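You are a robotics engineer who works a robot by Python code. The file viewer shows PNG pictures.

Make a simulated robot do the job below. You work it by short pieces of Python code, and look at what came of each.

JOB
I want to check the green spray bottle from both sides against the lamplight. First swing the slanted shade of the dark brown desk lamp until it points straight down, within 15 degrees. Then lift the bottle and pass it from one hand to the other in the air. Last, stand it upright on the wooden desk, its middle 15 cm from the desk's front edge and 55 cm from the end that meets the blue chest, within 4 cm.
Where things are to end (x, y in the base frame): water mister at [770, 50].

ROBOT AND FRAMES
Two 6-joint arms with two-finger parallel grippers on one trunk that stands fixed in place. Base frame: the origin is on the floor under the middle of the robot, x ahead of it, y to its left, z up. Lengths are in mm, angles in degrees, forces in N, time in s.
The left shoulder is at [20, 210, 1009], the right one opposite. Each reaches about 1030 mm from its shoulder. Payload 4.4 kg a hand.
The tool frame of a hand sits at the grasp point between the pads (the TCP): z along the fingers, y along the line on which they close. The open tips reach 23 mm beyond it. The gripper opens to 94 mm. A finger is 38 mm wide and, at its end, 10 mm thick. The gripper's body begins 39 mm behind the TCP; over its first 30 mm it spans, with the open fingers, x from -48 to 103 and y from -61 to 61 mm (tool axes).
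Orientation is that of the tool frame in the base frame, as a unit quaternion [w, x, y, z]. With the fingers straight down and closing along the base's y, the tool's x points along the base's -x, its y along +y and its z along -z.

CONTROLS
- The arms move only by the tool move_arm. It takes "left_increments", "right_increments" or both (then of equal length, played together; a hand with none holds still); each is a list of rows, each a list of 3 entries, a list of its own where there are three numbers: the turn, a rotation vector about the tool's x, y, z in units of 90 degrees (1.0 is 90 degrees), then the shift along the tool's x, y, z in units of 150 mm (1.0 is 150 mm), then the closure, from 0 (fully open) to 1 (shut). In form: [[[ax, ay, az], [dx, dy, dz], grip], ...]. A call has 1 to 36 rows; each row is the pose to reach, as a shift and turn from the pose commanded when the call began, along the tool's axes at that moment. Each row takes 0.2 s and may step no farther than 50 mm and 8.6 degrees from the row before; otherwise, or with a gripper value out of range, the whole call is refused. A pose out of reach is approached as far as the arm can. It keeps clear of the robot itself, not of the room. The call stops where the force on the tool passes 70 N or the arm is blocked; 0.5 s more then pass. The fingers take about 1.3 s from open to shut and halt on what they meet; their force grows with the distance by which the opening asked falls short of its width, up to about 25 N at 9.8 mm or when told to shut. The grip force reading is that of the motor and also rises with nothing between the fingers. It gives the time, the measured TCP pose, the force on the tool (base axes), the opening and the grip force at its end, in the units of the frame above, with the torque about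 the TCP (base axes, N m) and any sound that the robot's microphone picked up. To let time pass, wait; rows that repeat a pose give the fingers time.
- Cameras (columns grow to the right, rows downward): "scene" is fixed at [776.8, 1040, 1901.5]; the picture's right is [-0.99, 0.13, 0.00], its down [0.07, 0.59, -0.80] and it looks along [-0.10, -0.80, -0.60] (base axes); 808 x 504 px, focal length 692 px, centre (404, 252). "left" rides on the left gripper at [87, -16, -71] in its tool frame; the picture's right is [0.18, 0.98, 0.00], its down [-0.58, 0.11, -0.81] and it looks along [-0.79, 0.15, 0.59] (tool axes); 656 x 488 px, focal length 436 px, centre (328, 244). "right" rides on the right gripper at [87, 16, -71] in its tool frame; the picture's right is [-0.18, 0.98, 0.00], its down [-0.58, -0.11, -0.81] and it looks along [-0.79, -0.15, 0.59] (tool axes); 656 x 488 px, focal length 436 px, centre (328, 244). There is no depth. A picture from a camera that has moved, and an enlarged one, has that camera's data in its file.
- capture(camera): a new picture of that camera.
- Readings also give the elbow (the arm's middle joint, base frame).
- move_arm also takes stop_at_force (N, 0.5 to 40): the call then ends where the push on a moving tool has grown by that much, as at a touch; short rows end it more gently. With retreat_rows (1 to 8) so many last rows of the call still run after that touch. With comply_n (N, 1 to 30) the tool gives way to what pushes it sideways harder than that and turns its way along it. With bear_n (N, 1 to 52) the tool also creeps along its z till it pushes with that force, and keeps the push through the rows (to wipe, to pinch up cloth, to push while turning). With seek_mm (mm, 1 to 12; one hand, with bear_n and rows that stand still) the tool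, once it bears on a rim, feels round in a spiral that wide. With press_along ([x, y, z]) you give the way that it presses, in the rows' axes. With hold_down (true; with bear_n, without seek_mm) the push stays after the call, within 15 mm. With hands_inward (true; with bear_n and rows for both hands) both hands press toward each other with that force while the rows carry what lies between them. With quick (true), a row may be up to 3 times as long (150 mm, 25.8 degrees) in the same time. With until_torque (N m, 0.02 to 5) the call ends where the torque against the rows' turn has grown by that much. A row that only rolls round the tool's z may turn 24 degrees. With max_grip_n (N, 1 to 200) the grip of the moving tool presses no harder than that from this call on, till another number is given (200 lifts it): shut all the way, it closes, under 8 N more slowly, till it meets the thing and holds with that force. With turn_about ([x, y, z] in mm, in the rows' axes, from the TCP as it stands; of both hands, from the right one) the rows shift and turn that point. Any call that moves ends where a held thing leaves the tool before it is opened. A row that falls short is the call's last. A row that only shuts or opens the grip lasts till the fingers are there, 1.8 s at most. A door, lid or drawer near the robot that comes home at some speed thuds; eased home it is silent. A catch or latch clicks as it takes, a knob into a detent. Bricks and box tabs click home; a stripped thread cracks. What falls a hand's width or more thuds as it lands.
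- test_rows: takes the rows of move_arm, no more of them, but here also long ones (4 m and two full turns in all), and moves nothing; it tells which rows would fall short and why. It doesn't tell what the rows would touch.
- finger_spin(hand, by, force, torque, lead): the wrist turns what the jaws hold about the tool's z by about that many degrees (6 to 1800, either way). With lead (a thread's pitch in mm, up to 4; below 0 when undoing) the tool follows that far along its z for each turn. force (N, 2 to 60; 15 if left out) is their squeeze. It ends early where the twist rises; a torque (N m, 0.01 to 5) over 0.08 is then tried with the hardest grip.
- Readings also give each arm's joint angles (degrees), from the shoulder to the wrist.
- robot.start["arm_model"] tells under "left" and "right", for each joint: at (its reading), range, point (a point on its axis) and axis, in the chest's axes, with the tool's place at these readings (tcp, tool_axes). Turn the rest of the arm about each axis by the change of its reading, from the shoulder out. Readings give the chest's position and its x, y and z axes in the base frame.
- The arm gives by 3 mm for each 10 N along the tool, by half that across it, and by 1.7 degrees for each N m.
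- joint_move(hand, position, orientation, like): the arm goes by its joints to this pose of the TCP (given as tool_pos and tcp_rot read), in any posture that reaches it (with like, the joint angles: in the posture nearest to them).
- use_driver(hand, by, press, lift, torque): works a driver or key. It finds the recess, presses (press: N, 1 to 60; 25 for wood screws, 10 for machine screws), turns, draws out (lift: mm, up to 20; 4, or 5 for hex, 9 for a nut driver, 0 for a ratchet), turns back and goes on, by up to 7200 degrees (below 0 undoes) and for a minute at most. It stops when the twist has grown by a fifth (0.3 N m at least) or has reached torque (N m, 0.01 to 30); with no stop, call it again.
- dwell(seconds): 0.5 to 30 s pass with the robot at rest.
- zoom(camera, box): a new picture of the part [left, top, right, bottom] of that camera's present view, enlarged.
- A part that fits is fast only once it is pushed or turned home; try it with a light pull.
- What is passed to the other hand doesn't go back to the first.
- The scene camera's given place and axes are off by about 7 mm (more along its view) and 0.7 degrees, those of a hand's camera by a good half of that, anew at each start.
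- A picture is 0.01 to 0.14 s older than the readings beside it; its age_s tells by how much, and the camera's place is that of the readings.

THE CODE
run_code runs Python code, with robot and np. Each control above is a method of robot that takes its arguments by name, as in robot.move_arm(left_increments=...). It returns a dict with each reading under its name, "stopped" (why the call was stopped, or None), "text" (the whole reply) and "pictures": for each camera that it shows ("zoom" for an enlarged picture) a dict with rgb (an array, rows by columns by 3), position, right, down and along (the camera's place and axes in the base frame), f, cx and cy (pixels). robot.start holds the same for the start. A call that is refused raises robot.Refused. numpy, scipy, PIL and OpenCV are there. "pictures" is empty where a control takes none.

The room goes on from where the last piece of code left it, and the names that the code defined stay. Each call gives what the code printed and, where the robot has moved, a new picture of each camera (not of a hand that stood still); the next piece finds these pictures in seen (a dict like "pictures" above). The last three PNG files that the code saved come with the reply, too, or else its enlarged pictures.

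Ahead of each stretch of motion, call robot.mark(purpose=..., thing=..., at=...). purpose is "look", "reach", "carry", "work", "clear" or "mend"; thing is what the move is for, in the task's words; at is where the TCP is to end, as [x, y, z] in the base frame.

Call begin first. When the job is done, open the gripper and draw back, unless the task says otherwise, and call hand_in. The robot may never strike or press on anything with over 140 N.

Request:
begin()

```text
The code runs in /workdir/runs/start0.
t: 0.0
left_tool_pos: [478.2, 228.3, 1411.7]
left_tcp_rot: [0.0, 0.0, 1.0, 0.0]
left_wrist_force: [-0.7, -0.5, -0.1]
left_torque: [-0.02, -0.01, -0.01]
left_gripper_width: 93.9
left_gripper_force: 0.0
left_joint angles: [-29.3, 10.5, 0.0, 73.9, -18.0, 105.0, 26.0]
left_elbow: [128.5, 303.6, 1456.4]
right_tool_pos: [476.8, -230.0, 1398.0]
right_tcp_rot: [0.0, 0.0, 1.0, 0.0]
right_wrist_force: [0.4, 0.4, -0.2]
right_torque: [0.0, 0.0, 0.02]
right_gripper_width: 94.1
right_gripper_force: 0.0
right_joint angles: [-28.7, 9.7, 0.0, 76.9, -18.0, 102.7, 26.2]
right_elbow: [125.6, -311.7, 1453.0]
chest position: [0.5, -1.0, 1008.5]
chest axes: [[1.0, 0.0, 0.0], [0.0, 1.0, 0.0], [0.0, 0.0, 1.0]]
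at 0 s; pictures: scene, right, left
```

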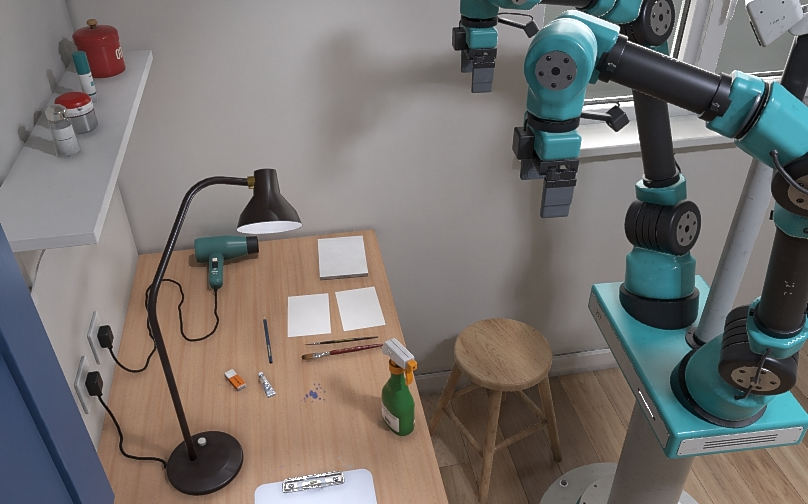

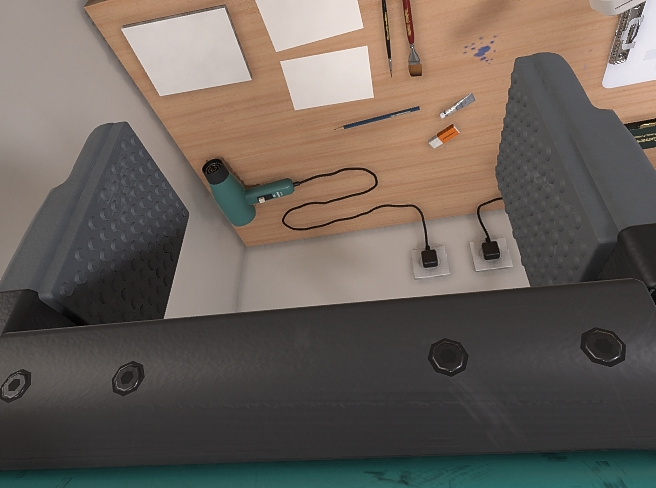

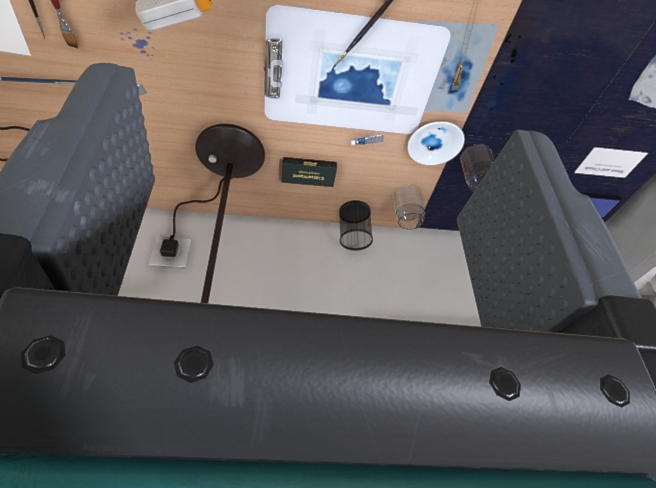

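```python
import json
s=robot.start
for k,v in s.items():
    if k not in('pictures','text'): print(k, v)
for c,p in s['pictures'].items():
    print(c,{k:(v if k!='rgb' else v.shape) for k,v in p.items()})
from PIL import Image
z1=robot.zoom(camera='scene',box=[190,140,340,250])
z2=robot.zoom(camera='scene',box=[330,325,480,450])
print(z1['text'])
print({k:(v if k!='rgb' else v.shape) for k,v in z1['pictures']['zoom'].items()})
```

```text
stopped None
t 0.0
left_tool_pos [478.2, 228.3, 1411.7]
left_tcp_rot [0.0, 0.0, 1.0, 0.0]
left_wrist_force [-0.7, -0.5, -0.1]
left_torque [-0.02, -0.01, -0.01]
left_gripper_width 93.9
left_gripper_force 0.0
left_joint angles [-29.3, 10.5, 0.0, 73.9, -18.0, 105.0, 26.0]
left_elbow [128.5, 303.6, 1456.4]
right_tool_pos [476.8, -230.0, 1398.0]
right_tcp_rot [0.0, 0.0, 1.0, 0.0]
right_wrist_force [0.4, 0.4, -0.2]
right_torque [0.0, 0.0, 0.02]
right_gripper_width 94.1
right_gripper_force 0.0
right_joint angles [-28.7, 9.7, 0.0, 76.9, -18.0, 102.7, 26.2]
right_elbow [125.6, -311.7, 1453.0]
chest position [0.5, -1.0, 1008.5]
chest axes [[1.0, 0.0, 0.0], [0.0, 1.0, 0.0], [0.0, 0.0, 1.0]]
arm_model {'left': {'at': [-29.31, 10.46, 0.0, 73.91, -18.03, 105.02, 26.05], 'range': [[-129.0, 129.0], [-84.0, 118.0], [0.0, 0.0], [2.0, 147.0], [-164.0, 164.0], [-115.0, 115.0], [-172.0, 172.0]], 'point': [[20.0, 148.4, -167.7], [20.0, 209.6, 0.0], [42.2, 245.2, 133.9], [129.2, 307.1, 446.0], [228.6, 272.7, 514.4], [478.1, 229.4, 579.6], [478.1, 229.4, 509.6]], 'axis': [[0.0, 0.3429, 0.9394], [0.4896, 0.8191, -0.299], [0.0, 0.0, 0.0], [0.4896, 0.8191, -0.299], [-0.8678, 0.4241, -0.2592], [0.4391, 0.8984, -0.0001], [0.0001, 0.0, 1.0]], 'slides': [False, False, False, False, False, False, False], 'tcp': [478.1, 229.4, 402.6], 'tool_axes': [[-1.0, -0.0001, 0.0001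], [-0.0001, 1.0, 0.0], [-0.0001, 0.0, -1.0]]}, 'right': {'at': [-28.74, 9.69, 0.0, 76.91, -17.95, 102.73, 26.19], 'range': [[-129.0, 129.0], [-84.0, 118.0], [0.0, 0.0], [2.0, 147.0], [-164.0, 164.0], [-115.0, 115.0], [-172.0, 172.0]], 'point': [[20.0, -148.4, -167.7], [20.0, -209.6, 0.0], [40.7, -246.4, 133.8], [124.4, -311.5, 446.1], [226.0, -275.6, 510.3], [477.7, -230.6, 565.8], [477.7, -230.6, 495.8]], 'axis': [[0.0, 0.3429, -0.9394], [-0.4808, 0.8237, 0.3007], [0.0, 0.0, 0.0], [-0.4808, 0.8237, 0.3007], [0.8753, 0.4305, 0.2204], [-0.4414, 0.8973, 0.0], [0.0001, 0.0, -1.0]], 'slides': [False, False, False, False, False, False, False], 'tcp': [477.7, -230.6, 388.8], 'tool_axes': [[-1.0, 0.0, -0.0001], [0.0, 1.0, 0.0], [0.0001, 0.0, -1.0]]}}
scene {'position': array([ 776.8, 1040. , 1901.5]), 'right': array([-0.9921,  0.1253,  0.    ]), 'down': array([ 0.0748,  0.5921, -0.8024]), 'along': array([-0.1005, -0.7961, -0.5968]), 'f': 692.4, 'cx': 404.0, 'cy': 252.0, 'age_s': 0.047, 'rgb': (504, 808, 3)}
right {'position': array([ 390. , -214.1, 1469. ]), 'right': array([1.829e-01, 9.831e-01, 3.000e-04]), 'down': array([ 0.5811, -0.1083,  0.8066]), 'along': array([ 0.793 , -0.1474, -0.5911]), 'f': 435.9, 'cx': 328.0, 'cy': 244.0, 'age_s': 0.03, 'rgb': (488, 656, 3)}
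left {'position': array([ 392.9,  213. , 1483. ]), 'right': array([-0.1824,  0.9832, -0.001 ]), 'down': array([0.5823, 0.1089, 0.8056]), 'along': array([ 0.7923,  0.1463, -0.5924]), 'f': 435.9, 'cx': 328.0, 'cy': 244.0, 'age_s': 0.029, 'rgb': (488, 656, 3)}
4.58 times; it has an f, cx and cy of its own
{'position': array([ 776.8, 1040. , 1901.5]), 'right': array([-0.9921,  0.1253,  0.    ]), 'down': array([ 0.0748,  0.5921, -0.8024]), 'along': array([-0.1005, -0.7961, -0.5968]), 'f': 3172.3, 'cx': 1040.9, 'cy': 513.2, 'age_s': 0.047, 'rgb': (504, 808, 3)}
at 0 s; pictures: 002_zoom.png, 003_zoom.png
```

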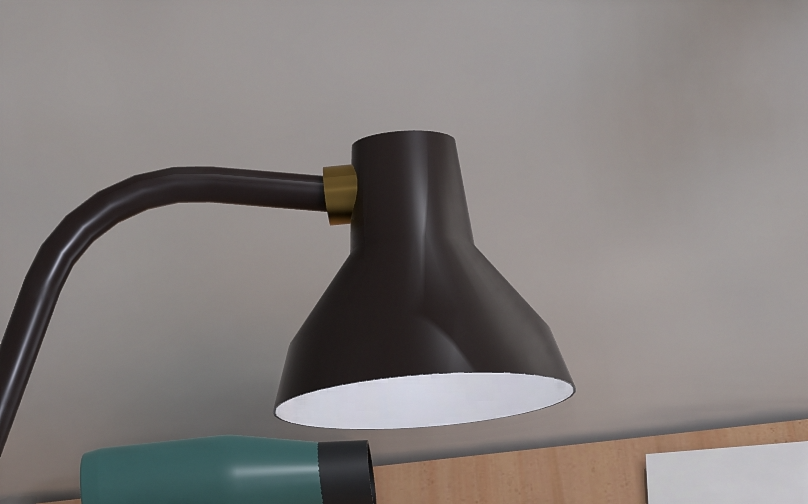

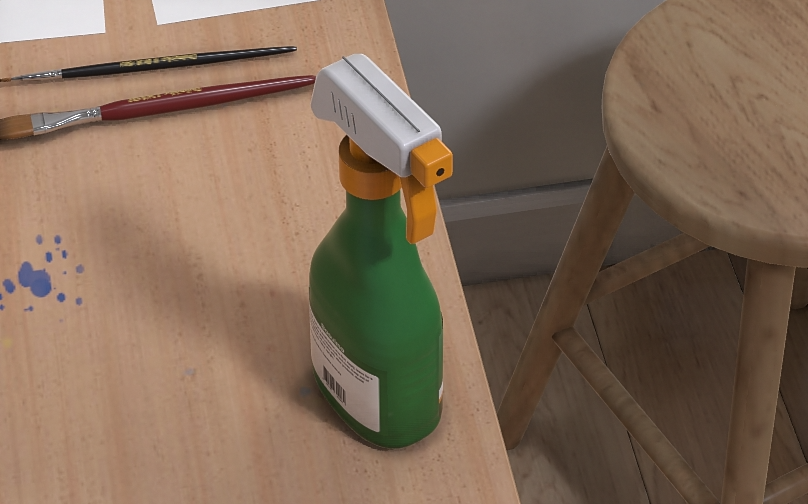

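```python
import cv2
from scipy.spatial.transform import Rotation as Rot
def ray(p,u,v):
    d=p['along']+p['right']*(u-p['cx'])/p['f']+p['down']*(v-p['cy'])/p['f']
    return np.array(p['position'],float),d/np.linalg.norm(d)
def onz(p,u,v,z):
    o,d=ray(p,u,v); return o+d*(z-o[2])/d[2]
def proj(p,X):
    X=np.array(X,float)-p['position']; w=X@p['along']
    return np.stack([p['cx']+p['f']*(X@p['right'])/w,p['cy']+p['f']*(X@p['down'])/w],-1)
def tri(*obs):
    A=np.zeros((3,3));b=np.zeros(3);rs=[]
    for p,u,v in obs:
        o,d=ray(p,u,v);M=np.eye(3)-np.outer(d,d);A+=M;b+=M@o;rs.append((o,M))
    X=np.linalg.solve(A,b)
    return X.round(1),[round(float(np.linalg.norm(M@(X-o))),1) for o,M in rs]
def Z(cam,box): return robot.zoom(camera=cam,box=box)['pictures']['zoom']
S0,R0,L0=[s['pictures'][k] for k in('scene','right','left')]
zs_shade=z1['pictures']['zoom'];zs_bot=z2['pictures']['zoom']
a=Z('left',[100,0,300,200]);b=Z('right',[400,0,656,180]);c=Z('scene',[140,330,420,504])
```

```text
at 0 s; pictures: 004_zoom.png, 005_zoom.png, 006_zoom.png
```

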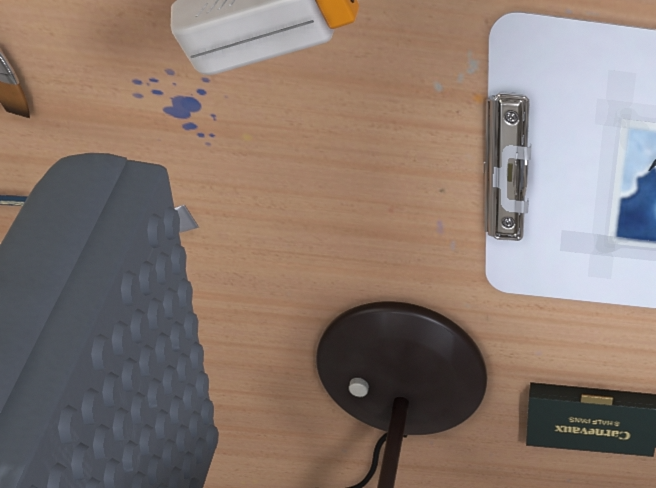

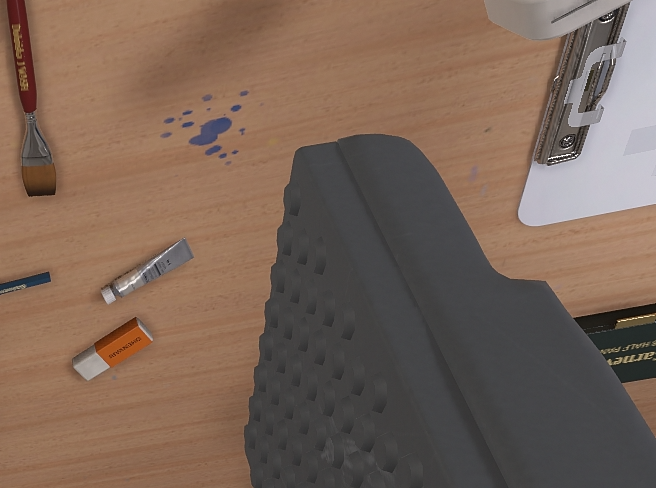

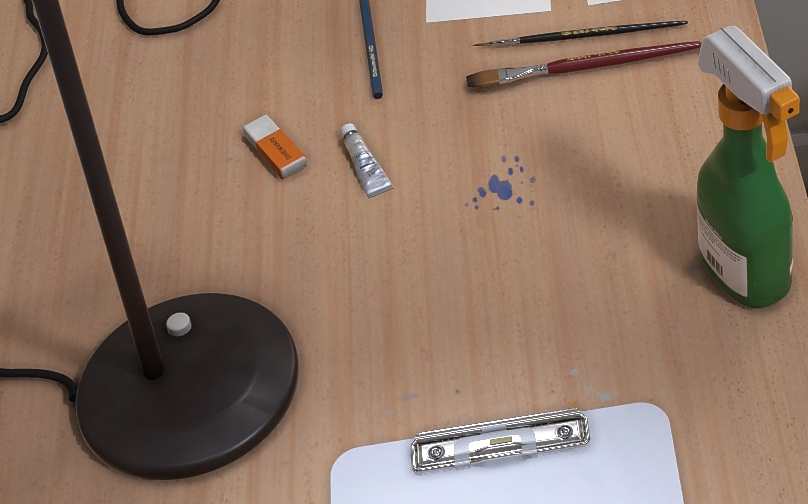

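```python
print('blot',tri((a,183,105),(b,213,130),(c,502,189)))
print('blot hands',tri((a,183,105),(b,213,130)))
print('screw1',tri((a,511,117),(b,607,17),(c,564,432)))
print('screw2',tri((a,508,222),(b,567,142),(c,436,452)),tri((a,508,222),(b,567,142)))
print('button',tri((a,358,387),(c,179,321)))
print('stem foot',tri((a,401,402),(c,153,372)))
print('brush',tri((a,28,115),(b,55,194),(c,468,86)))
print('tube',tri((a,198,226),(b,192,258),(c,370,198)))
print('head line end1',tri((a,191,56),(zs_bot,344,59),(b,553,22)))
print('head line end2',tri((a,314,21),(zs_bot,419,131)))
for z in (740,750,760):
    print(z)
    for nm,p,u,v in [('fr far',S0,374,230),('fr near',S0,448,503),('fr mid',zs_bot,520,490),('back far',S0,139,255),('Rback',R0,246,246),('Rfront',R0,83,6),('end1',L0,523,0),('end2',L0,420,227),('botbase',zs_bot,390,447)]:
        print(nm,onz(p,u,v,z).round())
```

```text
blot (array([848.9, -25.3, 741.3]), [13.2, 3.5, 12.0])
blot hands (array([836.5, -28.8, 768.5]), [2.6, 2.6])
screw1 (array([811.7, 206.2, 749.2]), [11.5, 4.1, 9.9])
screw2 (array([897.2, 211.1, 749.6]), [11.6, 3.6, 10.2]) (array([884.5, 201.5, 774. ]), [2.5, 2.5])
button (array([1076.7,   90.6,  763.8]), [11.5, 11.5])
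stem foot (array([1091.5,  128.3,  759.6]), [12.2, 12.2])
brush (array([ 872.9, -133. ,  748.4]), [13.4, 3.4, 12.6])
tube (array([950.2, -29.9, 741.7]), [12.8, 3.4, 13.4])
head line end1 (array([683.7,  56.7, 965.5]), [11.4, 9.7, 3.5])
head line end2 (array([656.5, 109.7, 961.3]), [8.2, 8.2])
740
fr far [ 655. -628.  740.]
fr near [598. 290. 740.]
fr mid [604. 158. 740.]
back far [1318. -588.  740.]
Rback [1335. -627.  740.]
Rfront [ 654. -667.  740.]
end1 [667. 587. 740.]
end2 [1263.  629.  740.]
botbase [666. 123. 740.]
750
fr far [ 656. -613.  750.]
fr near [600. 296. 750.]
fr mid [606. 166. 750.]
back far [1313. -574.  750.]
Rback [1322. -621.  750.]
Rfront [ 650. -661.  750.]
end1 [663. 582. 750.]
end2 [1252.  624.  750.]
botbase [667. 131. 750.]
760
fr far [ 657. -599.  760.]
fr near [601. 303. 760.]
fr mid [607. 173. 760.]
back far [1308. -560.  760.]
Rback [1309. -616.  760.]
Rfront [ 646. -654.  760.]
end1 [659. 577. 760.]
end2 [1240.  618.  760.]
botbase [668. 139. 760.]
at 0 s; pictures: none, as the robot has not moved
```

```python
gl=Z('scene',[500,120,620,230]);gr=Z('scene',[440,10,530,100])
for nm,p,T in(('L',gl,s['left_tool_pos']),('R',gr,s['right_tool_pos'])):
    for dy in(57,47,-47,-57):
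        print(nm,dy,proj(p,np.array(T)+[19,dy,-23]).round(),proj(p,np.array(T)+[-19,dy,-23]).round())
d=Z('scene',[125,215,405,385])
```

```text
L 57 [310. 414.] [434. 405.]
L 47 [300. 395.] [424. 387.]
L -47 [218. 237.] [334. 230.]
L -57 [210. 222.] [325. 215.]
R 57 [326. 416.] [437. 411.]
R 47 [320. 405.] [430. 399.]
R -47 [268. 301.] [371. 296.]
R -57 [262. 290.] [366. 285.]
at 0 s; pictures: 007_zoom.png, 008_zoom.png, 009_zoom.png
```

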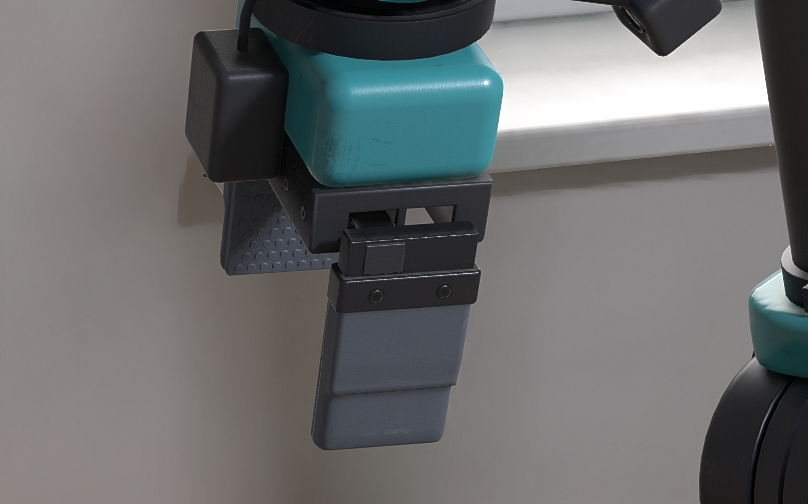

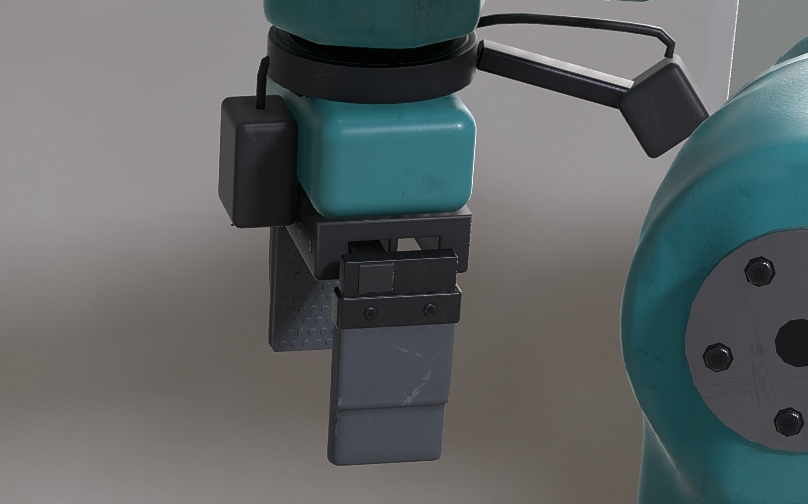

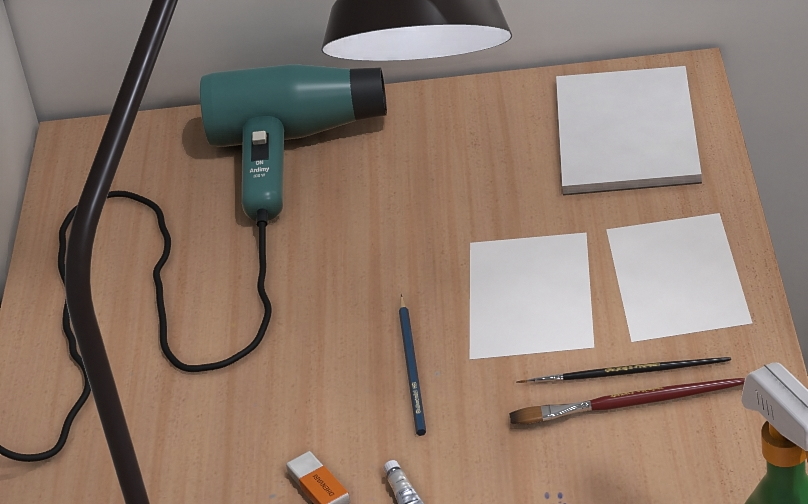

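```python
e=Z('right',[70,0,400,250]);f=Z('left',[0,0,200,130]);g=Z('left',[380,0,656,240])
```

```text
at 0 s; pictures: 010_zoom.png, 011_zoom.png, 012_zoom.png
```

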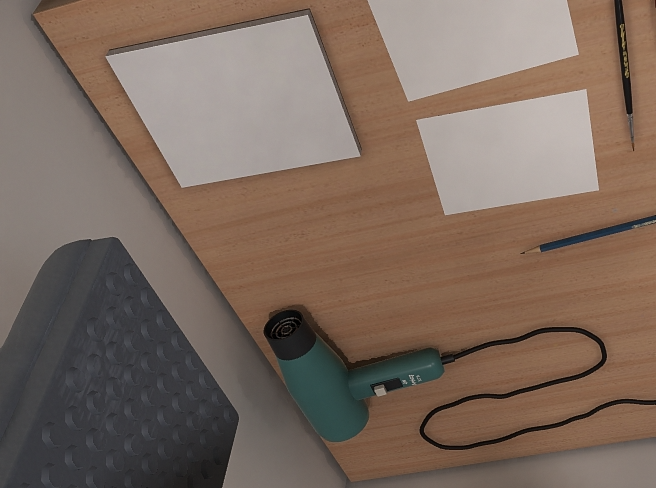

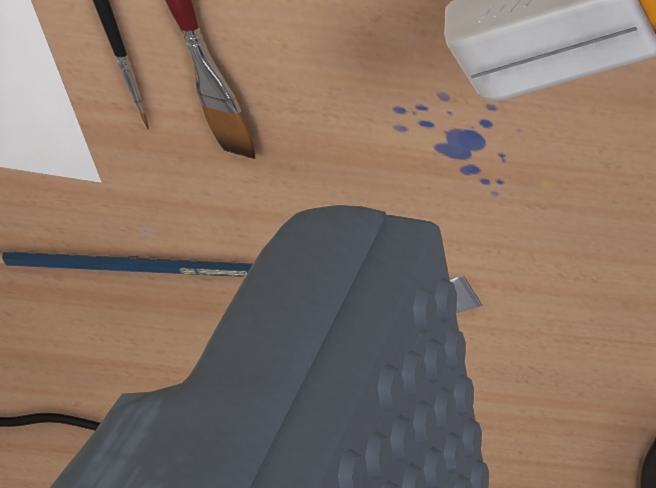

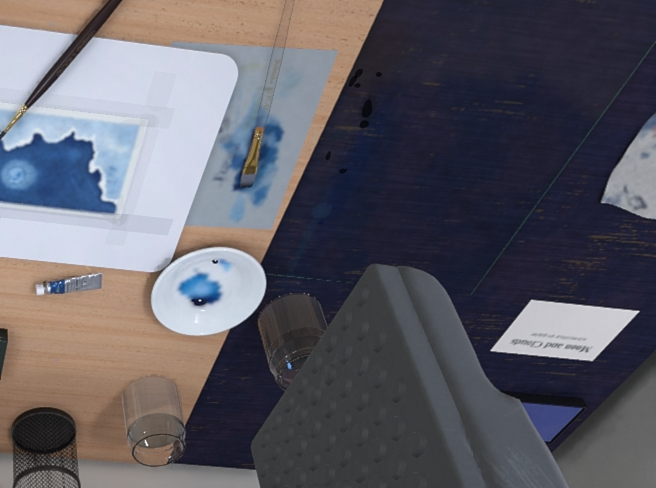

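```python
from scipy.optimize import least_squares
def corr(p,prm):
    # prm: rotation (deg, camera axes), shift (mm, camera axes)
    B=np.stack([p['right'],p['down'],p['along']],1)
    U,_,Vt=np.linalg.svd(B);B=U@Vt
    B2=B@Rot.from_rotvec(np.radians(prm[:3])).as_matrix()
    q=dict(p);q['right'],q['down'],q['along']=B2.T;q['position']=p['position']+B@prm[3:6]
    return q
TL=np.array(s['left_tool_pos']);TR=np.array(s['right_tool_pos'])
known=[('s',gl,314,450,TL+[19,56,-23]),('s',gl,443,441,TL+[-19,56,-23]),('s',gl,224,276,TL+[19,-47,-23]),
       ('s',gr,331,466,TR+[19,56,-23]),('s',gr,442,460,TR+[-19,56,-23]),('s',gr,272,352,TR+[19,-47,-23])]
# (name, on desk?, observations)
pts=[('blot',0,[('l',a,183,105),('r',b,213,130),('s',c,502,189)]),
('dot1',0,[('l',f,486,124),('r',b,236,108),('s',c,518,200)]),
('dot2',0,[('l',f,399,110),('r',b,169,120),('s',c,517,159)]),
('screw1',None,[('l',a,511,117),('r',b,607,17),('s',c,564,432)]),
('screw2',None,[('l',a,508,222),('r',b,567,142),('s',c,436,452)]),
('button',None,[('l',a,358,388),('s',c,179,321)]),
('pap1',0,[('l',f,101,182),('r',e,599,190),('s',d,470,359)]),
('pap2',0,[('r',e,445,215),('s',d,470,243)]),
('pap3',0,[('r',e,416,120),('s',d,586,233)]),
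('pap4',0,[('r',e,586,89),('s',d,594,347)]),
('pap5',0,[('r',e,408,101),('s',d,606,229)]),
('pap6',0,[('r',e,579,54),('s',d,632,342)]),
('pad1',None,[('r',e,105,56),('s',d,686,66)]),
('pad2',None,[('r',e,181,187),('s',d,556,75)]),
('pad3',None,[('r',e,360,156),('s',d,562,185)]),
('pad4',None,[('r',e,308,14),('s',d,702,174)]),
('brushtip',None,[('l',f,148,129),('r',e,633,151),('s',d,516,382)]),
('pentip',None,[('r',e,521,254),('s',d,402,293)]),
('cornerF',0,[('r',e,32,14),('s',d,719,47)]),
('cornerB',0,[('r',e,350,482),('s',d,39,122)]),
('head1',None,[('l',f,472,76),('s',zs_bot,344,59),('r',b,553,22)]),
('head2',None,[('l',f,636,29),('s',zs_bot,419,131)]),
]
idx={'s':0,'l':1,'r':2}
def ba(pts,known):
    X0=np.concatenate([np.zeros(18),[750]]+[tri(*[(p,u,v) for _,p,u,v in o])[0] for _,_,o in pts])
    def res(x):
        r=[]
        for i,k in enumerate((1,.55,.55)):
            r+=list(x[6*i:6*i+3]/(0.5*k))+list(x[6*i+3:6*i+6]/(np.array([5,5,8])*k))
        for cm,p,u,v,X in known:
            r+=list((proj(corr(p,x[6*idx[cm]:]),X)-[u,v])/(p['f']*0.0015))
        for j,(n,dz,o) in enumerate(pts):
            X=x[19+3*j:22+3*j]
            if dz is not None:r.append((X[2]-x[18]-dz)/0.5)
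            for cm,p,u,v in o:
                r+=list((proj(corr(p,x[6*idx[cm]:]),X)-[u,v])/1.3)
        return np.array(r)
    so=least_squares(res,X0,loss='soft_l1');return so
so=ba(pts,known);x=so.x
print(x[:18].reshape(3,6).round(2),x[18],so.cost,np.abs(so.fun).max())
for j,(n,_,_) in enumerate(pts):print(n,x[19+3*j:22+3*j].round(1))
CAL={k:x[6*i:6*i+6] for k,i in idx.items()};ZD=x[18]
for nm,cm,p,u,v in [('fr far','s',S0,374,230),('fr near','s',S0,448,503),('fr mid','s',zs_bot,520,490),('fr mid2','s',zs_bot,385,0),('end1','l',g,383,0),('end2','l',g,276,228),('end3','l',g,186,430),('botbase','s',zs_bot,390,447)]:
    print(nm,onz(corr(p,CAL[cm]),u,v,ZD).round())
```

```text
[[ 0.75 -0.16  0.31  0.26 -0.12  1.03]
 [-0.01  0.12  0.19  1.08 -0.78  2.36]
 [-0.08  0.   -0.09 -0.73  2.01  5.56]] 754.5972817980249 5.714045380646929 1.5002823421474354
blot [847.1 -28.5 754.6]
dot1 [834.9 -14.7 754.6]
dot2 [835.1 -57.6 754.6]
screw1 [810.7 200.3 760.9]
screw2 [895.4 205.3 761. ]
button [1071.2   90.3  782. ]
pap1 [ 905.9 -222.9  754.6]
pap2 [ 907.2 -376.8  754.6]
pap3 [ 803.1 -377.6  754.6]
pap4 [ 802.  -223.8  754.6]
pap5 [ 784.6 -380.   754.6]
pap6 [ 770.  -226.1  754.6]
pad1 [ 693.6 -614.4  766.3]
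pad2 [ 822.6 -614.2  766.8]
pad3 [ 822.  -435.7  766.1]
pad4 [ 692.4 -435.8  765.7]
brushtip [ 867.9 -187.1  757.3]
pentip [ 964.7 -309.7  759.8]
cornerF [ 656.3 -660.5  754.6]
cornerB [1326.8 -620.8  754.6]
head1 [683.8  52.6 974.6]
head2 [654.7 111.2 979.2]
fr far [ 657. -655.  755.]
fr near [603. 277. 755.]
fr mid [609. 144. 755.]
fr mid2 [ 631. -230.  755.]
end1 [662. 581. 755.]
end2 [878. 593. 755.]
end3 [1183.  614.  755.]
botbase [670. 109. 755.]
at 0 s; pictures: none, as the robot has not moved
```

```python
def ZC(cam,box): return corr(Z(cam,box),CAL[cam[0]])
h=ZC('scene',[130,160,330,500]);i_=ZC('left',[170,110,290,310]);j_=ZC('scene',[225,160,310,240])
```

```text
at 0 s; pictures: 013_zoom.png, 014_zoom.png, 015_zoom.png
```

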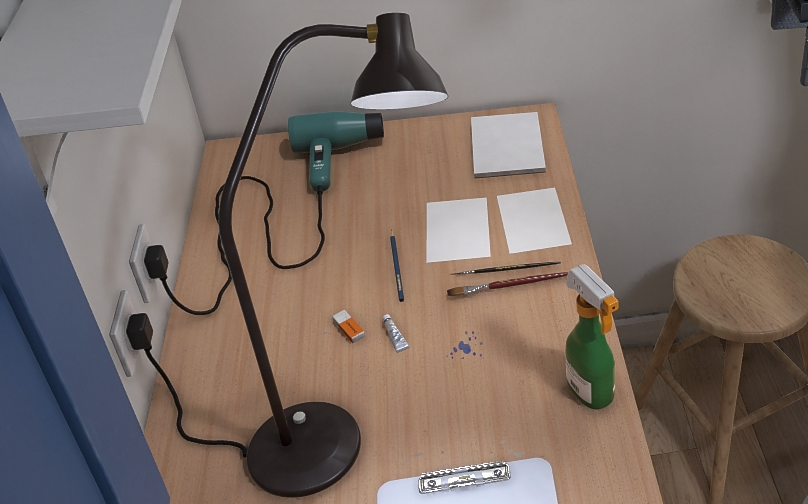

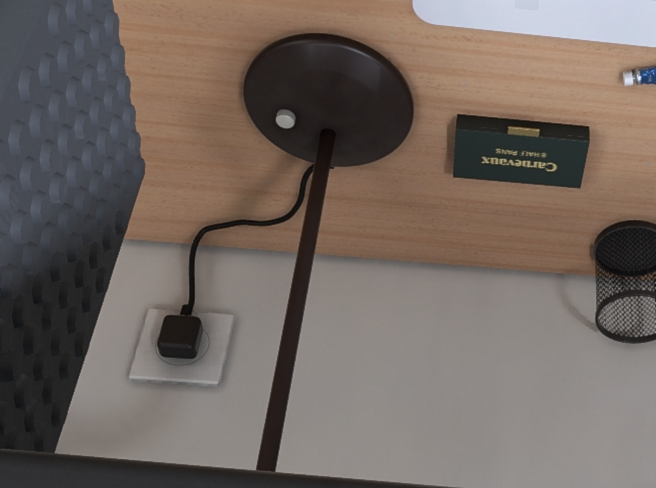

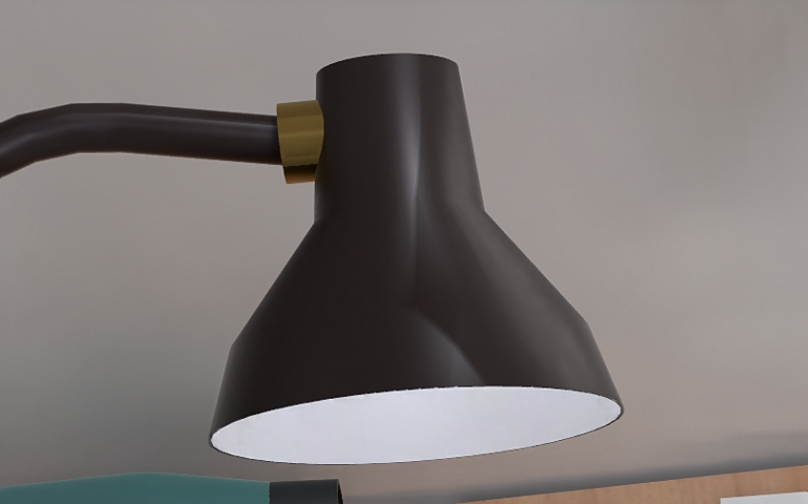

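```python
def plane(p,uv1,uv2):
    o,d1=ray(p,*uv1);_,d2=ray(p,*uv2);n=np.cross(d1,d2);n/=np.linalg.norm(n);return o,n
def onplane(p,u,v,o2,n):
    o,d=ray(p,u,v);return o+d*((o2-o)@n)/(d@n)
oL,nL=plane(i_,(328,133),(266,470))
print('left plane n',nL)
for uv in [(285,441),(256,340),(227,235),(228,195),(250,135),(280,52),(310,30),(368,32),(395,33),(399,99)]:
    print(uv,onplane(h,*uv,oL,nL).round())
# base circle
for zz in(ZD+5,ZD+12):
  for p,P in((i_,[(243,90),(315,33),(414,105),(340,166),(270,46),(385,57),(268,139),(395,148)]),(corr(c,CAL['s']),[(77,392),(210,293),(298,368),(165,479),(100,455),(270,313),(255,445)])):
    Q=np.array([onz(p,*uv,zz)[:2] for uv in P]);A=np.c_[2*Q,np.ones(len(Q))];so_=np.linalg.lstsq(A,(Q**2).sum(1),rcond=None)[0]
    print(zz,so_[:2].round(1),np.sqrt(so_[2]+so_[:2]@so_[:2]).round(1))
# rim ellipse
im=j_['rgb'].astype(int);m=((im.min(2)>170)).astype(np.uint8);m[:370]=0;m[470:]=0;m[:,640:]=0
cs,_=cv2.findContours(m,cv2.RETR_EXTERNAL,cv2.CHAIN_APPROX_NONE);C=max(cs,key=len)[:,0,:].astype(float)+.5
print(cv2.fitEllipse(C.astype(np.float32)))
def circ_from(p,C):
    D=np.array([ray(p,*uv)[1] for uv in C])
    A=np.c_[D[:,0]**2,D[:,1]**2,D[:,2]**2,2*D[:,0]*D[:,1],2*D[:,0]*D[:,2],2*D[:,1]*D[:,2]]
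    q=np.linalg.svd(A)[2][-1];Q=np.array([[q[0],q[3],q[4]],[q[3],q[1],q[5]],[q[4],q[5],q[2]]])
    w,V=np.linalg.eigh(Q)
    if (w>0).sum()==1:w,V=np.linalg.eigh(-Q)
    l3,l2,l1=w;e3,e2,e1=V.T
    out=[]
    for sg in(1,-1):
        n=sg*np.sqrt((l1-l2)/(l1-l3))*e1+np.sqrt((l2-l3)/(l1-l3))*e3
        dm=D.mean(0)
        if n@dm>0:n=-n
        P=D/(-(D@n))[:,None]
        u=e2;v=np.cross(n,u);Q2=np.c_[P@u,P@v];so_=np.linalg.lstsq(np.c_[2*Q2,np.ones(len(Q2))],(Q2**2).sum(1),rcond=None)[0]
        r=np.sqrt(so_[2]+so_[:2]@so_[:2]);cen=so_[0]*u+so_[1]*v-n
        out.append((n,cen/np.linalg.norm(cen),r/np.linalg.norm(cen)))
    return out
for o in circ_from(j_,C):print(o)
C_rim0=C
```

```text
left plane n [-0.12357567 -0.99233346  0.00183459]
(285, 441) [1087.  127.  778.]
(256, 340) [1086.  127.  972.]
(227, 235) [1084.  128. 1141.]
(228, 195) [1071.  130. 1199.]
(250, 135) [1031.  135. 1279.]
(280, 52) [ 981.  141. 1379.]
(310, 30) [ 948.  145. 1404.]
(368, 32) [ 892.  152. 1401.]
(395, 33) [ 866.  155. 1400.]
(399, 99) [ 872.  155. 1323.]
759.5972817980249 [1066.7  125.9] 76.0
759.5972817980249 [1065.   125.4] 75.2
766.5972817980249 [1060.2  126.7] 75.3
766.5972817980249 [1063.3  131. ] 74.8
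((415.605224609375, 425.34716796875), (69.93147277832031, 407.51837158203125), 85.6513671875)
(array([-0.01386239, -0.39405256,  0.91898336]), array([ 0.08921739, -0.83330623, -0.54556482]), np.float64(0.04498029175608958))
(array([-0.0172881 ,  0.68493975, -0.72839458]), array([ 0.08921615, -0.83292495, -0.54614696]), np.float64(0.044980292906033975))
at 0 s; pictures: none, as the robot has not moved
```

```python
AM=s['arm_model'];CH=np.array([0,0,1009.])
JI=[0,1,3,4,5,6]
def fk(hand,q,full=False):
    m=AM[hand];R=np.eye(3);t=np.zeros(3);P=[]
    for k in range(7):
        p=np.array(m['point'][k]);P.append(R@p+t+CH)
        ax=np.array(m['axis'][k])
        if np.linalg.norm(ax)<.5:continue
        Rk=Rot.from_rotvec(ax/np.linalg.norm(ax)*np.radians(q[k]-m['at'][k])).as_matrix()
        t=t+R@(p-Rk@p);R=R@Rk
    pos=R@np.array(m['tcp'])+t+CH;Rt=R@np.array(m['tool_axes']).T
    return (pos,Rt,np.array(P)) if full else (pos,Rt)
def ik(hand,pos,R,q0):
    m=AM[hand];lo=np.array(m['range'])[JI,0];hi=np.array(m['range'])[JI,1]
    def full(x):q=np.zeros(7);q[JI]=x;return q
    x0=np.clip(np.array(q0,float)[JI],lo+.01,hi-.01)
    def r(x):
        p,Rt=fk(hand,full(x));return np.r_[p-pos,Rot.from_matrix(Rt.T@R).as_rotvec()*300,(x-x0)*0.002]
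    so=least_squares(r,x0,bounds=(lo,hi));return full(so.x),float(np.linalg.norm(so.fun[:6]))
def frame(z,xh):
    z=np.array(z,float);z/=np.linalg.norm(z);x=np.array(xh,float);x=x-z*(x@z);x/=np.linalg.norm(x);return np.stack([x,np.cross(z,x),z],1)
def hd(h,tilt=0):
    h,t=np.radians([h,tilt]);return np.array([np.cos(h)*np.cos(t),np.sin(h)*np.cos(t),-np.sin(t)])
for th in(0,3.4,7):
    n=hd(th+90);o=np.array([1086,127,0.])
    pv=onplane(j_,392,135,o,n);print(th,'pivot',pv.round(),'brass',onplane(j_,298,141,o,n).round(),'arm',onplane(j_,120,127,o,n).round())
kb=ZC('scene',[365,330,435,442]);kp=ZC('scene',[195,160,290,215])
qL=s['left_joint angles'];qR=s['right_joint angles']
sd=np.array([-.03,.685,-.728])
for nm,xh in(('camdown0',sd),('camdown1',[0,0,-1]),('camup0',-sd),('camup1',[0,0,1])):
  for q0 in (qL,[-29,30,0,74,-90,30,-90],[-29,30,0,74,90,30,90],[-29,30,0,74,90,-30,90]):
    q,er=ik('left',np.array([862,114,1377.]),frame(hd(3.4),xh),q0);print(nm,q.round(),round(er,1))
```

```text
0 pivot [ 870.  127. 1385.] brass [ 892.  127. 1385.] arm [ 932.  127. 1392.]
3.4 pivot [ 872.  114. 1378.] brass [ 894.  116. 1379.] arm [ 934.  118. 1387.]
7 pivot [ 873.  101. 1370.] brass [ 895.  104. 1372.] arm [ 935.  108. 1382.]
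camdown0 [ -15.   38.    0.   70. -137.   26.   76.] 0.0
camdown0 [ -15.   38.    0.   70. -137.   26.   76.] 0.0
camdown0 [-15.  43.   0.  41. 123. -19. 172.] 37.9
camdown0 [-15.  43.   0.  41. 123. -19. 172.] 37.9
camdown1 [ -15.   38.    0.   70. -137.   26.  119.] 0.0
camdown1 [ -15.   38.    0.   70. -137.   26.  119.] 0.0
camdown1 [ -8.  39.   0.  55. 164.   1. 172.] 74.1
camdown1 [ -8.  39.   0.  55. 164.   1. 172.] 74.1
camup0 [-19.  40.   0.  49.  90. -22.  27.] 0.0
camup0 [ -15.   38.    0.   70. -137.   26. -104.] 0.0
camup0 [-19.  40.   0.  49.  90. -22.  27.] 0.0
camup0 [-19.  40.   0.  49.  90. -22.  27.] 0.0
camup1 [ -15.   38.    0.   70. -137.   26.  -61.] 0.0
camup1 [ -15.   38.    0.   70. -137.   26.  -61.] 0.0
camup1 [-19.  40.   0.  49.  90. -22.  70.] 0.0
camup1 [-19.  40.   0.  49.  90. -22.  70.] 0.0
at 0 s; pictures: 016_zoom.png, 017_zoom.png
```

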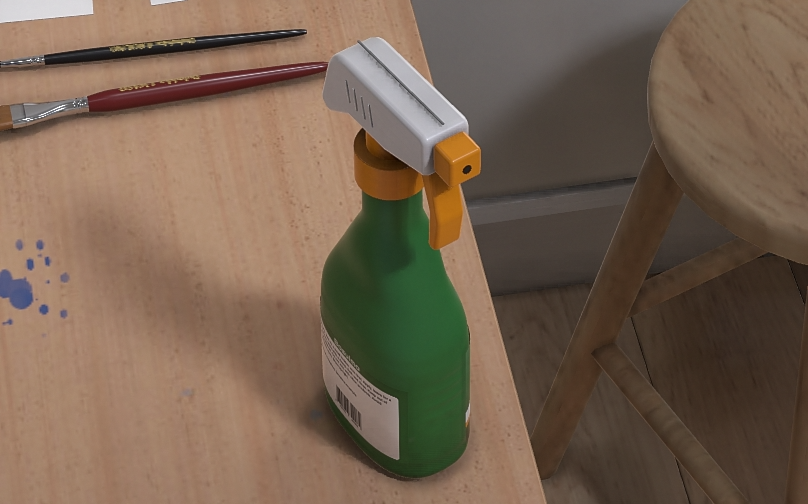

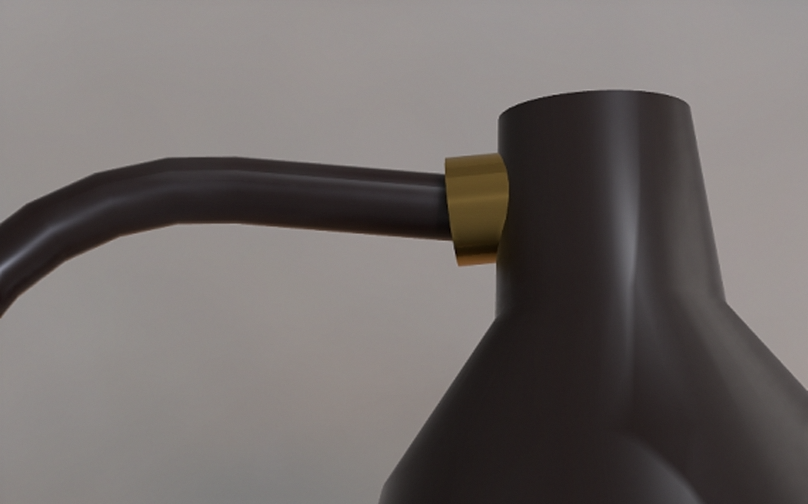

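```python
H1=np.array([683.8,52.6,974.6]);H2=np.array([654.7,111.2,979.2]);hb=np.degrees(np.arctan2(*(H2-H1)[[1,0]]));print(hb)
nb=hd(hb-90);ub=hd(hb)
for nm,uv,off in[('collar top c',(388,151),0),('nozzle hole',(467,170),0),('trigger tip',(446,244),0),('head near top rear',(335,58),12),('head near bot rear',(325,106),12),('head near bot front',(425,176),12),('head near top front',(430,148),12)]:
    X=onplane(kb,*uv,H1+nb*off,nb);print(nm,X.round(1),round((X-H1)@ub,1))
# base outline
for uv in[(327,415),(345,440),(370,462),(395,477),(420,479),(445,470),(464,452)]:
    X=onz(kb,*uv,ZD+3);print(uv,X.round(),round((X-H1)@ub,1),round((X-H1)@nb,1))
# side tangents
for uv in[(321,290),(322,380),(470,340),(469,430),(362,210),(423,210),(354,155),(423,178)]:
    o,dd=ray(kb,*uv);n=np.array([-dd[1],dd[0],0]);n/=np.linalg.norm(n);print(uv,n.round(3),round((o-H1)@n,1))
def overlay(p,curves,name):
    im=np.ascontiguousarray(p['rgb']).copy()
    for cu in curves:
        P=proj(p,np.array(cu));cv2.polylines(im,[np.round(P*16).astype(np.int32)],False,(255,0,255),1,cv2.LINE_AA,4)
    Image.fromarray(im).save(name)
tt=np.linspace(0,2*np.pi,60)
def ell(c,u,v,a_,b_,n=2):return [c+u*a_*np.sign(np.cos(t))*abs(np.cos(t))**(2/n)+v*b_*np.sign(np.sin(t))*abs(np.sin(t))**(2/n) for t in tt]
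B0=H1+ub*28;B0[2]=ZD
ez=np.array([0,0,1.])
overlay(kb,[ell(B0+ez*z,ub,nb,a_,b_,n) for z,a_,b_,n in[(5,46,29,2.4),(50,46,29,2.4),(95,46,29,2.4),(155,14,14,2),(172,16,16,2),(186,16,16,2)]],'o1.png')
```

```text
116.40839871844464
collar top c [674.2  71.9 927.2] 21.6
nozzle hole [647.1 126.5 966.8] 82.5
trigger tip [654.1 112.4 908.9] 66.7
head near top rear [694.9  57.2 971.4] -0.8
head near bot rear [699.2  48.5 934.9] -10.5
head near bot front [663.9 119.7 958.7] 69.0
head near top front [662.1 123.2 978.3] 72.9
(327, 415) [705.  71. 758.] 6.8 26.9
(345, 440) [698.  86. 758.] 23.9 27.9
(370, 462) [688. 101. 758.] 41.1 25.2
(395, 477) [678. 111. 758.] 54.8 20.4
(420, 479) [666. 113. 758.] 62.1 11.5
(445, 470) [654. 110. 758.] 64.2 -0.9
(464, 452) [644. 101. 758.] 60.5 -14.0
(321, 290) [ 0.997 -0.073  0.   ] 20.4
(322, 380) [ 0.997 -0.072  0.   ] 21.5
(470, 340) [ 0.99  -0.142  0.   ] -48.4
(469, 430) [ 0.99  -0.142  0.   ] -48.1
(362, 210) [ 0.996 -0.093  0.   ] 0.6
(423, 210) [ 0.993 -0.12   0.   ] -26.9
(354, 155) [ 0.996 -0.09   0.   ] 3.6
(423, 178) [ 0.993 -0.121  0.   ] -27.0
at 0 s; pictures: o1.png
```

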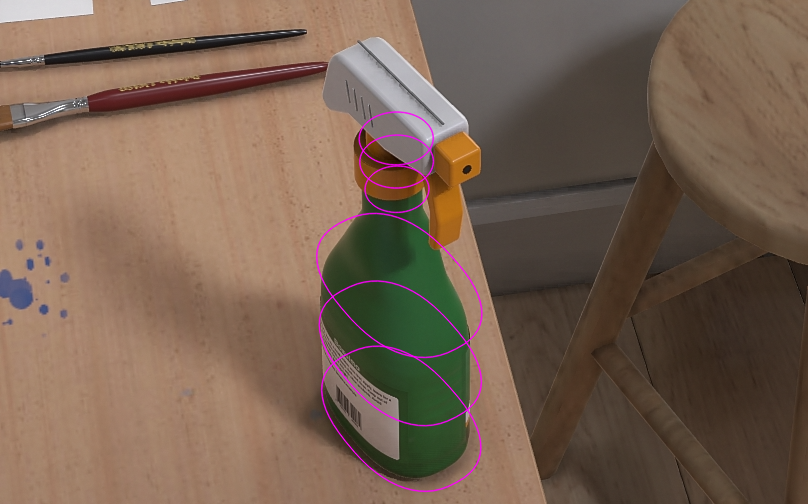

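```python
B0=H1+ub*23;B0[2]=ZD
def allik(hand,pos,R):
    out=[]
    for j5 in(-120,-40,40,120):
      for j6 in(-50,50):
        for j7 in(-110,0,110):
            q,er=ik(hand,np.array(pos,float),R,[-20,40,0,70,j5,j6,j7])
            if er<.5 and not any(np.abs(q-o).max()<3 for o in out):out.append(q)
    return [o.round() for o in out]
PV=np.array([872,114,1378.]);ax=hd(3.4)
for nm,pos,R in[('pre',PV-ax*130,frame(ax,-sd)),('lamp0',PV-ax*8,frame(ax,-sd)),('lamp1',PV-ax*8,frame(ax,ez))]+[('ho%d'%h_,[690,50,925],frame(hd(h_,10),ez)) for h_ in(45,60,75,90)]+[('pl%d'%h_,[765,38,820],frame(hd(h_,10),ez)) for h_ in(45,60,75,90)]:
    print(nm,allik('right',pos,R))
for nm,pos,R in[('pick',B0+ez*213,frame(-ez,ub))]+[('ho%d'%h_,[690,50,1075],frame(-ez,hd(h_))) for h_ in(45,60,75,90)]:
    print(nm,allik('left',pos,R))
```

```text
pre [array([ -33.,   37.,    0.,   83., -130.,   41.,  -18.]), array([-38.,  39.,   0.,  62.,  77., -36., 130.])]
lamp0 [array([ -30.,   54.,    0.,   52., -117.,   30.,  -36.]), array([-31.,  58.,   0.,  24., 107., -29.,  94.])]
lamp1 [array([ -30.,   54.,    0.,   52., -117.,   30.,  -79.]), array([-31.,  58.,   0.,  24., 107., -29.,  51.])]
ho45 [array([-18.,  53.,   0., 113., -26., -54., 171.]), array([ -6.,  54.,   0., 100., 135.,  46.,   4.])]
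ho60 [array([ -6.,  55.,   0.,  92., 108.,  46.,  25.])]
ho75 [array([  -8.,   55.,    0.,  106.,  -77.,  -55., -165.]), array([-7., 57.,  0., 83., 87., 53., 41.])]
ho90 [array([  -4.,   58.,    0.,   97., -100.,  -61., -152.]), array([-7., 60.,  0., 74., 72., 65., 52.])]
pl45 [array([ -2.,  68.,   0.,  81., 126.,  45.,  11.])]
pl60 [array([ -2.,  69.,   0.,  72., 100.,  47.,  32.])]
pl75 [array([  -2.,   70.,    0.,   87.,  -85.,  -56., -159.]), array([-3., 72.,  0., 63., 80., 56., 47.])]
pl90 [array([   0.,   74.,    0.,   75., -107.,  -65., -145.]), array([-3., 76.,  0., 51., 67., 70., 58.])]
pick [array([-20.,  46.,   0.,  90., -23.,  54., -28.]), array([ -9.,  47.,   0.,  80., 157., -59., 139.])]
ho45 [array([ -25.,   44.,    0.,   77.,  -20.,   69., -102.]), array([-14.,  45.,   0.,  68., 160., -73.,  66.])]
ho60 [array([-25.,  44.,   0.,  77., -20.,  69., -87.]), array([-14.,  45.,   0.,  68., 160., -73.,  81.])]
ho75 [array([-25.,  44.,   0.,  77., -20.,  69., -72.]), array([-14.,  45.,   0.,  68., 160., -73.,  96.])]
ho90 [array([-25.,  44.,   0.,  77., -20.,  69., -57.]), array([-14.,  45.,   0.,  68., 160., -73., 111.])]
at 0 s; pictures: none, as the robot has not moved
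```

```python
from scipy.interpolate import CubicSpline
from scipy.spatial.transform import Slerp
ST=dict(s)
def upd(r):
    for k,v in r.items():
        if k not in('pictures','text'):ST[k]=v
    return r
def pose(hand):
    w,x_,y_,z_=ST[hand+'_tcp_rot'];return np.array(ST[hand+'_tool_pos'],float),Rot.from_quat([x_,y_,z_,w]).as_matrix()
def quat(R):
    x_,y_,z_,w=Rot.from_matrix(R).as_quat();return [float(w),float(x_),float(y_),float(z_)]
def rows(hand,poses,grip,ref=None):
    p0,R0_=ref if ref is not None else pose(hand)
    g_=np.broadcast_to(grip,(len(poses),))
    return [[(Rot.from_matrix(R0_.T@R).as_rotvec()/(np.pi/2)).tolist(),(R0_.T@(p-p0)/150).tolist(),float(gg)] for (p,R),gg in zip(poses,g_)]
def ease(n):
    t=np.arange(1,n+1)/n;return 0.35*t+0.65*(t*t*(3-2*t))
def timed(fn,mm=42,deg=7.5,n=None):
    # fn(u)->pose, u in 0..1; resample evenly, with soft start and end
    U=np.linspace(0,1,300);P=[fn(u) for u in U]
    dl=[max(np.linalg.norm(b_[0]-a_[0])/mm,np.degrees(Rot.from_matrix(a_[1].T@b_[1]).magnitude())/deg)+1e-9 for a_,b_ in zip(P,P[1:])]
    L=np.r_[0,np.cumsum(dl)]
    if n is None:n=max(2,int(np.ceil(L[-1]*1.33)))
    return [fn(np.interp(e_*L[-1],L,U)) for e_ in ease(n)]
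def bez(P,u):
    P=[np.array(p,float) for p in P]
    while len(P)>1:P=[(1-u)*a_+u*b_ for a_,b_ in zip(P,P[1:])]
    return P[0]
def orth(R):U,_,Vt=np.linalg.svd(R);return U@Vt
def jpath(hand,Q,start=None,end=None):
    p0,R0_=start if start is not None else pose(hand);f0=fk(hand,Q[0]);dp=p0-f0[0];dr=Rot.from_matrix(R0_@orth(f0[1]).T).as_rotvec()
    def fn(u):
        p,R=fk(hand,bez(Q,u));return p+dp*(1-u),Rot.from_rotvec(dr*(1-u)).as_matrix()@orth(R)
    return fn
def cpath(P,Ra,Rb,u0=0,u1=1):
    sl=Slerp([0,1],Rot.from_matrix([Ra,Rb]))
    return lambda u:(bez(P,u),sl(np.clip((u-u0)/(u1-u0),0,1)).as_matrix())
Rl0=frame(ax,-sd)
q1,_=ik('right',PV-ax*170,Rl0,[-33,37,0,83,-130,41,-18]);q2,er=ik('right',PV-ax*80,Rl0,q1);print(q1.round(),q2.round(),er)
qm=q1.copy();qm[4:]=0.75*q2[4:]+0.25*np.array(qR)[4:]
path1=timed(jpath('right',[qR,qm,q2]),deg=8.2)
print(len(path1))
for p,R in path1[::2]+[path1[-1]]:print(p.round(),(p-177*R[:,2]).round(),(p+R@[100,16,-71]).round())
rw=rows('right',path1,0)
print(robot.test_rows(right_increments=rw)['text'])
```

```text
[ -35.   33.    0.   91. -131.   44.  -16.] [ -32.   43.    0.   73. -127.   37.  -23.] 4.0291193581475825e-05
25
[ 486. -229. 1395.] [ 482. -223. 1572.] [ 384. -212. 1463.]
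[ 513. -225. 1388.] [ 495. -203. 1562.] [ 405. -209. 1447.]
[ 547. -218. 1382.] [ 510. -175. 1550.] [ 433. -205. 1429.]
[ 585. -204. 1379.] [ 526. -141. 1534.] [ 467. -200. 1413.]
[ 625. -181. 1379.] [ 541. -105. 1515.] [ 504. -192. 1403.]
[ 663. -149. 1382.] [ 554.  -67. 1495.] [ 544. -178. 1400.]
[ 696. -108. 1384.] [ 565.  -29. 1472.] [ 583. -156. 1401.]
[ 724.  -61. 1385.] [ 573.    6. 1450.] [ 620. -126. 1406.]
[ 745.  -13. 1383.] [ 581.   37. 1428.] [ 653.  -90. 1413.]
[ 761.   32. 1380.] [ 589.   63. 1408.] [ 679.  -52. 1420.]
[ 773.   69. 1377.] [ 598.   82. 1393.] [ 700.  -17. 1426.]
[ 784.   95. 1376.] [ 607.   93. 1383.] [ 716.    9. 1433.]
[ 792.  109. 1378.] [ 615.   99. 1378.] [ 726.   25. 1440.]
[ 792.  109. 1378.] [ 615.   99. 1378.] [ 726.   25. 1440.]
every row is in reach
at 0 s; pictures: scene
```

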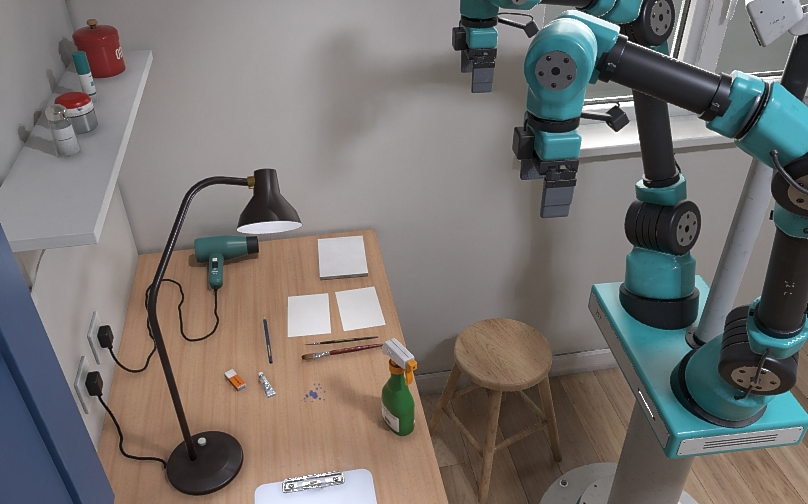

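```python
robot.mark(purpose='reach',thing='shade of the dark brown desk lamp',at=(PV-ax*80).round().tolist())
r=upd(robot.move_arm(right_increments=rw));print(r['text'])
```

```text
t: 5.4
left_tool_pos: [478.2, 228.5, 1411.7]
left_tcp_rot: [0.0, 0.0, 1.0, 0.0]
left_wrist_force: [0.1, -0.2, 0.3]
left_torque: [0.01, 0.0, 0.01]
left_gripper_width: 93.9
left_gripper_force: 0.1
left_joint angles: [-29.3, 10.5, 0.0, 73.9, -18.0, 105.0, 26.1]
left_elbow: [128.5, 303.6, 1456.4]
right_tool_pos: [791.7, 110.1, 1377.8]
right_tcp_rot: [-0.277, 0.666, -0.242, 0.649]
right_wrist_force: [0.0, -0.3, 0.0]
right_torque: [-0.01, 0.01, -0.01]
right_gripper_width: 94.1
right_gripper_force: 0.1
right_joint angles: [-31.7, 43.2, 0.0, 72.3, -126.7, 36.8, -23.4]
right_elbow: [316.5, -142.3, 1365.2]
right joints allow a turn about the tool's z of: [190.0, -150.0]
chest position: [0.5, -0.9, 1008.5]
chest axes: [[1.0, 0.0, 0.0], [0.0, 1.0, -0.0001], [0.0, 0.0001, 1.0]]
at 5 s; pictures: scene, right
```

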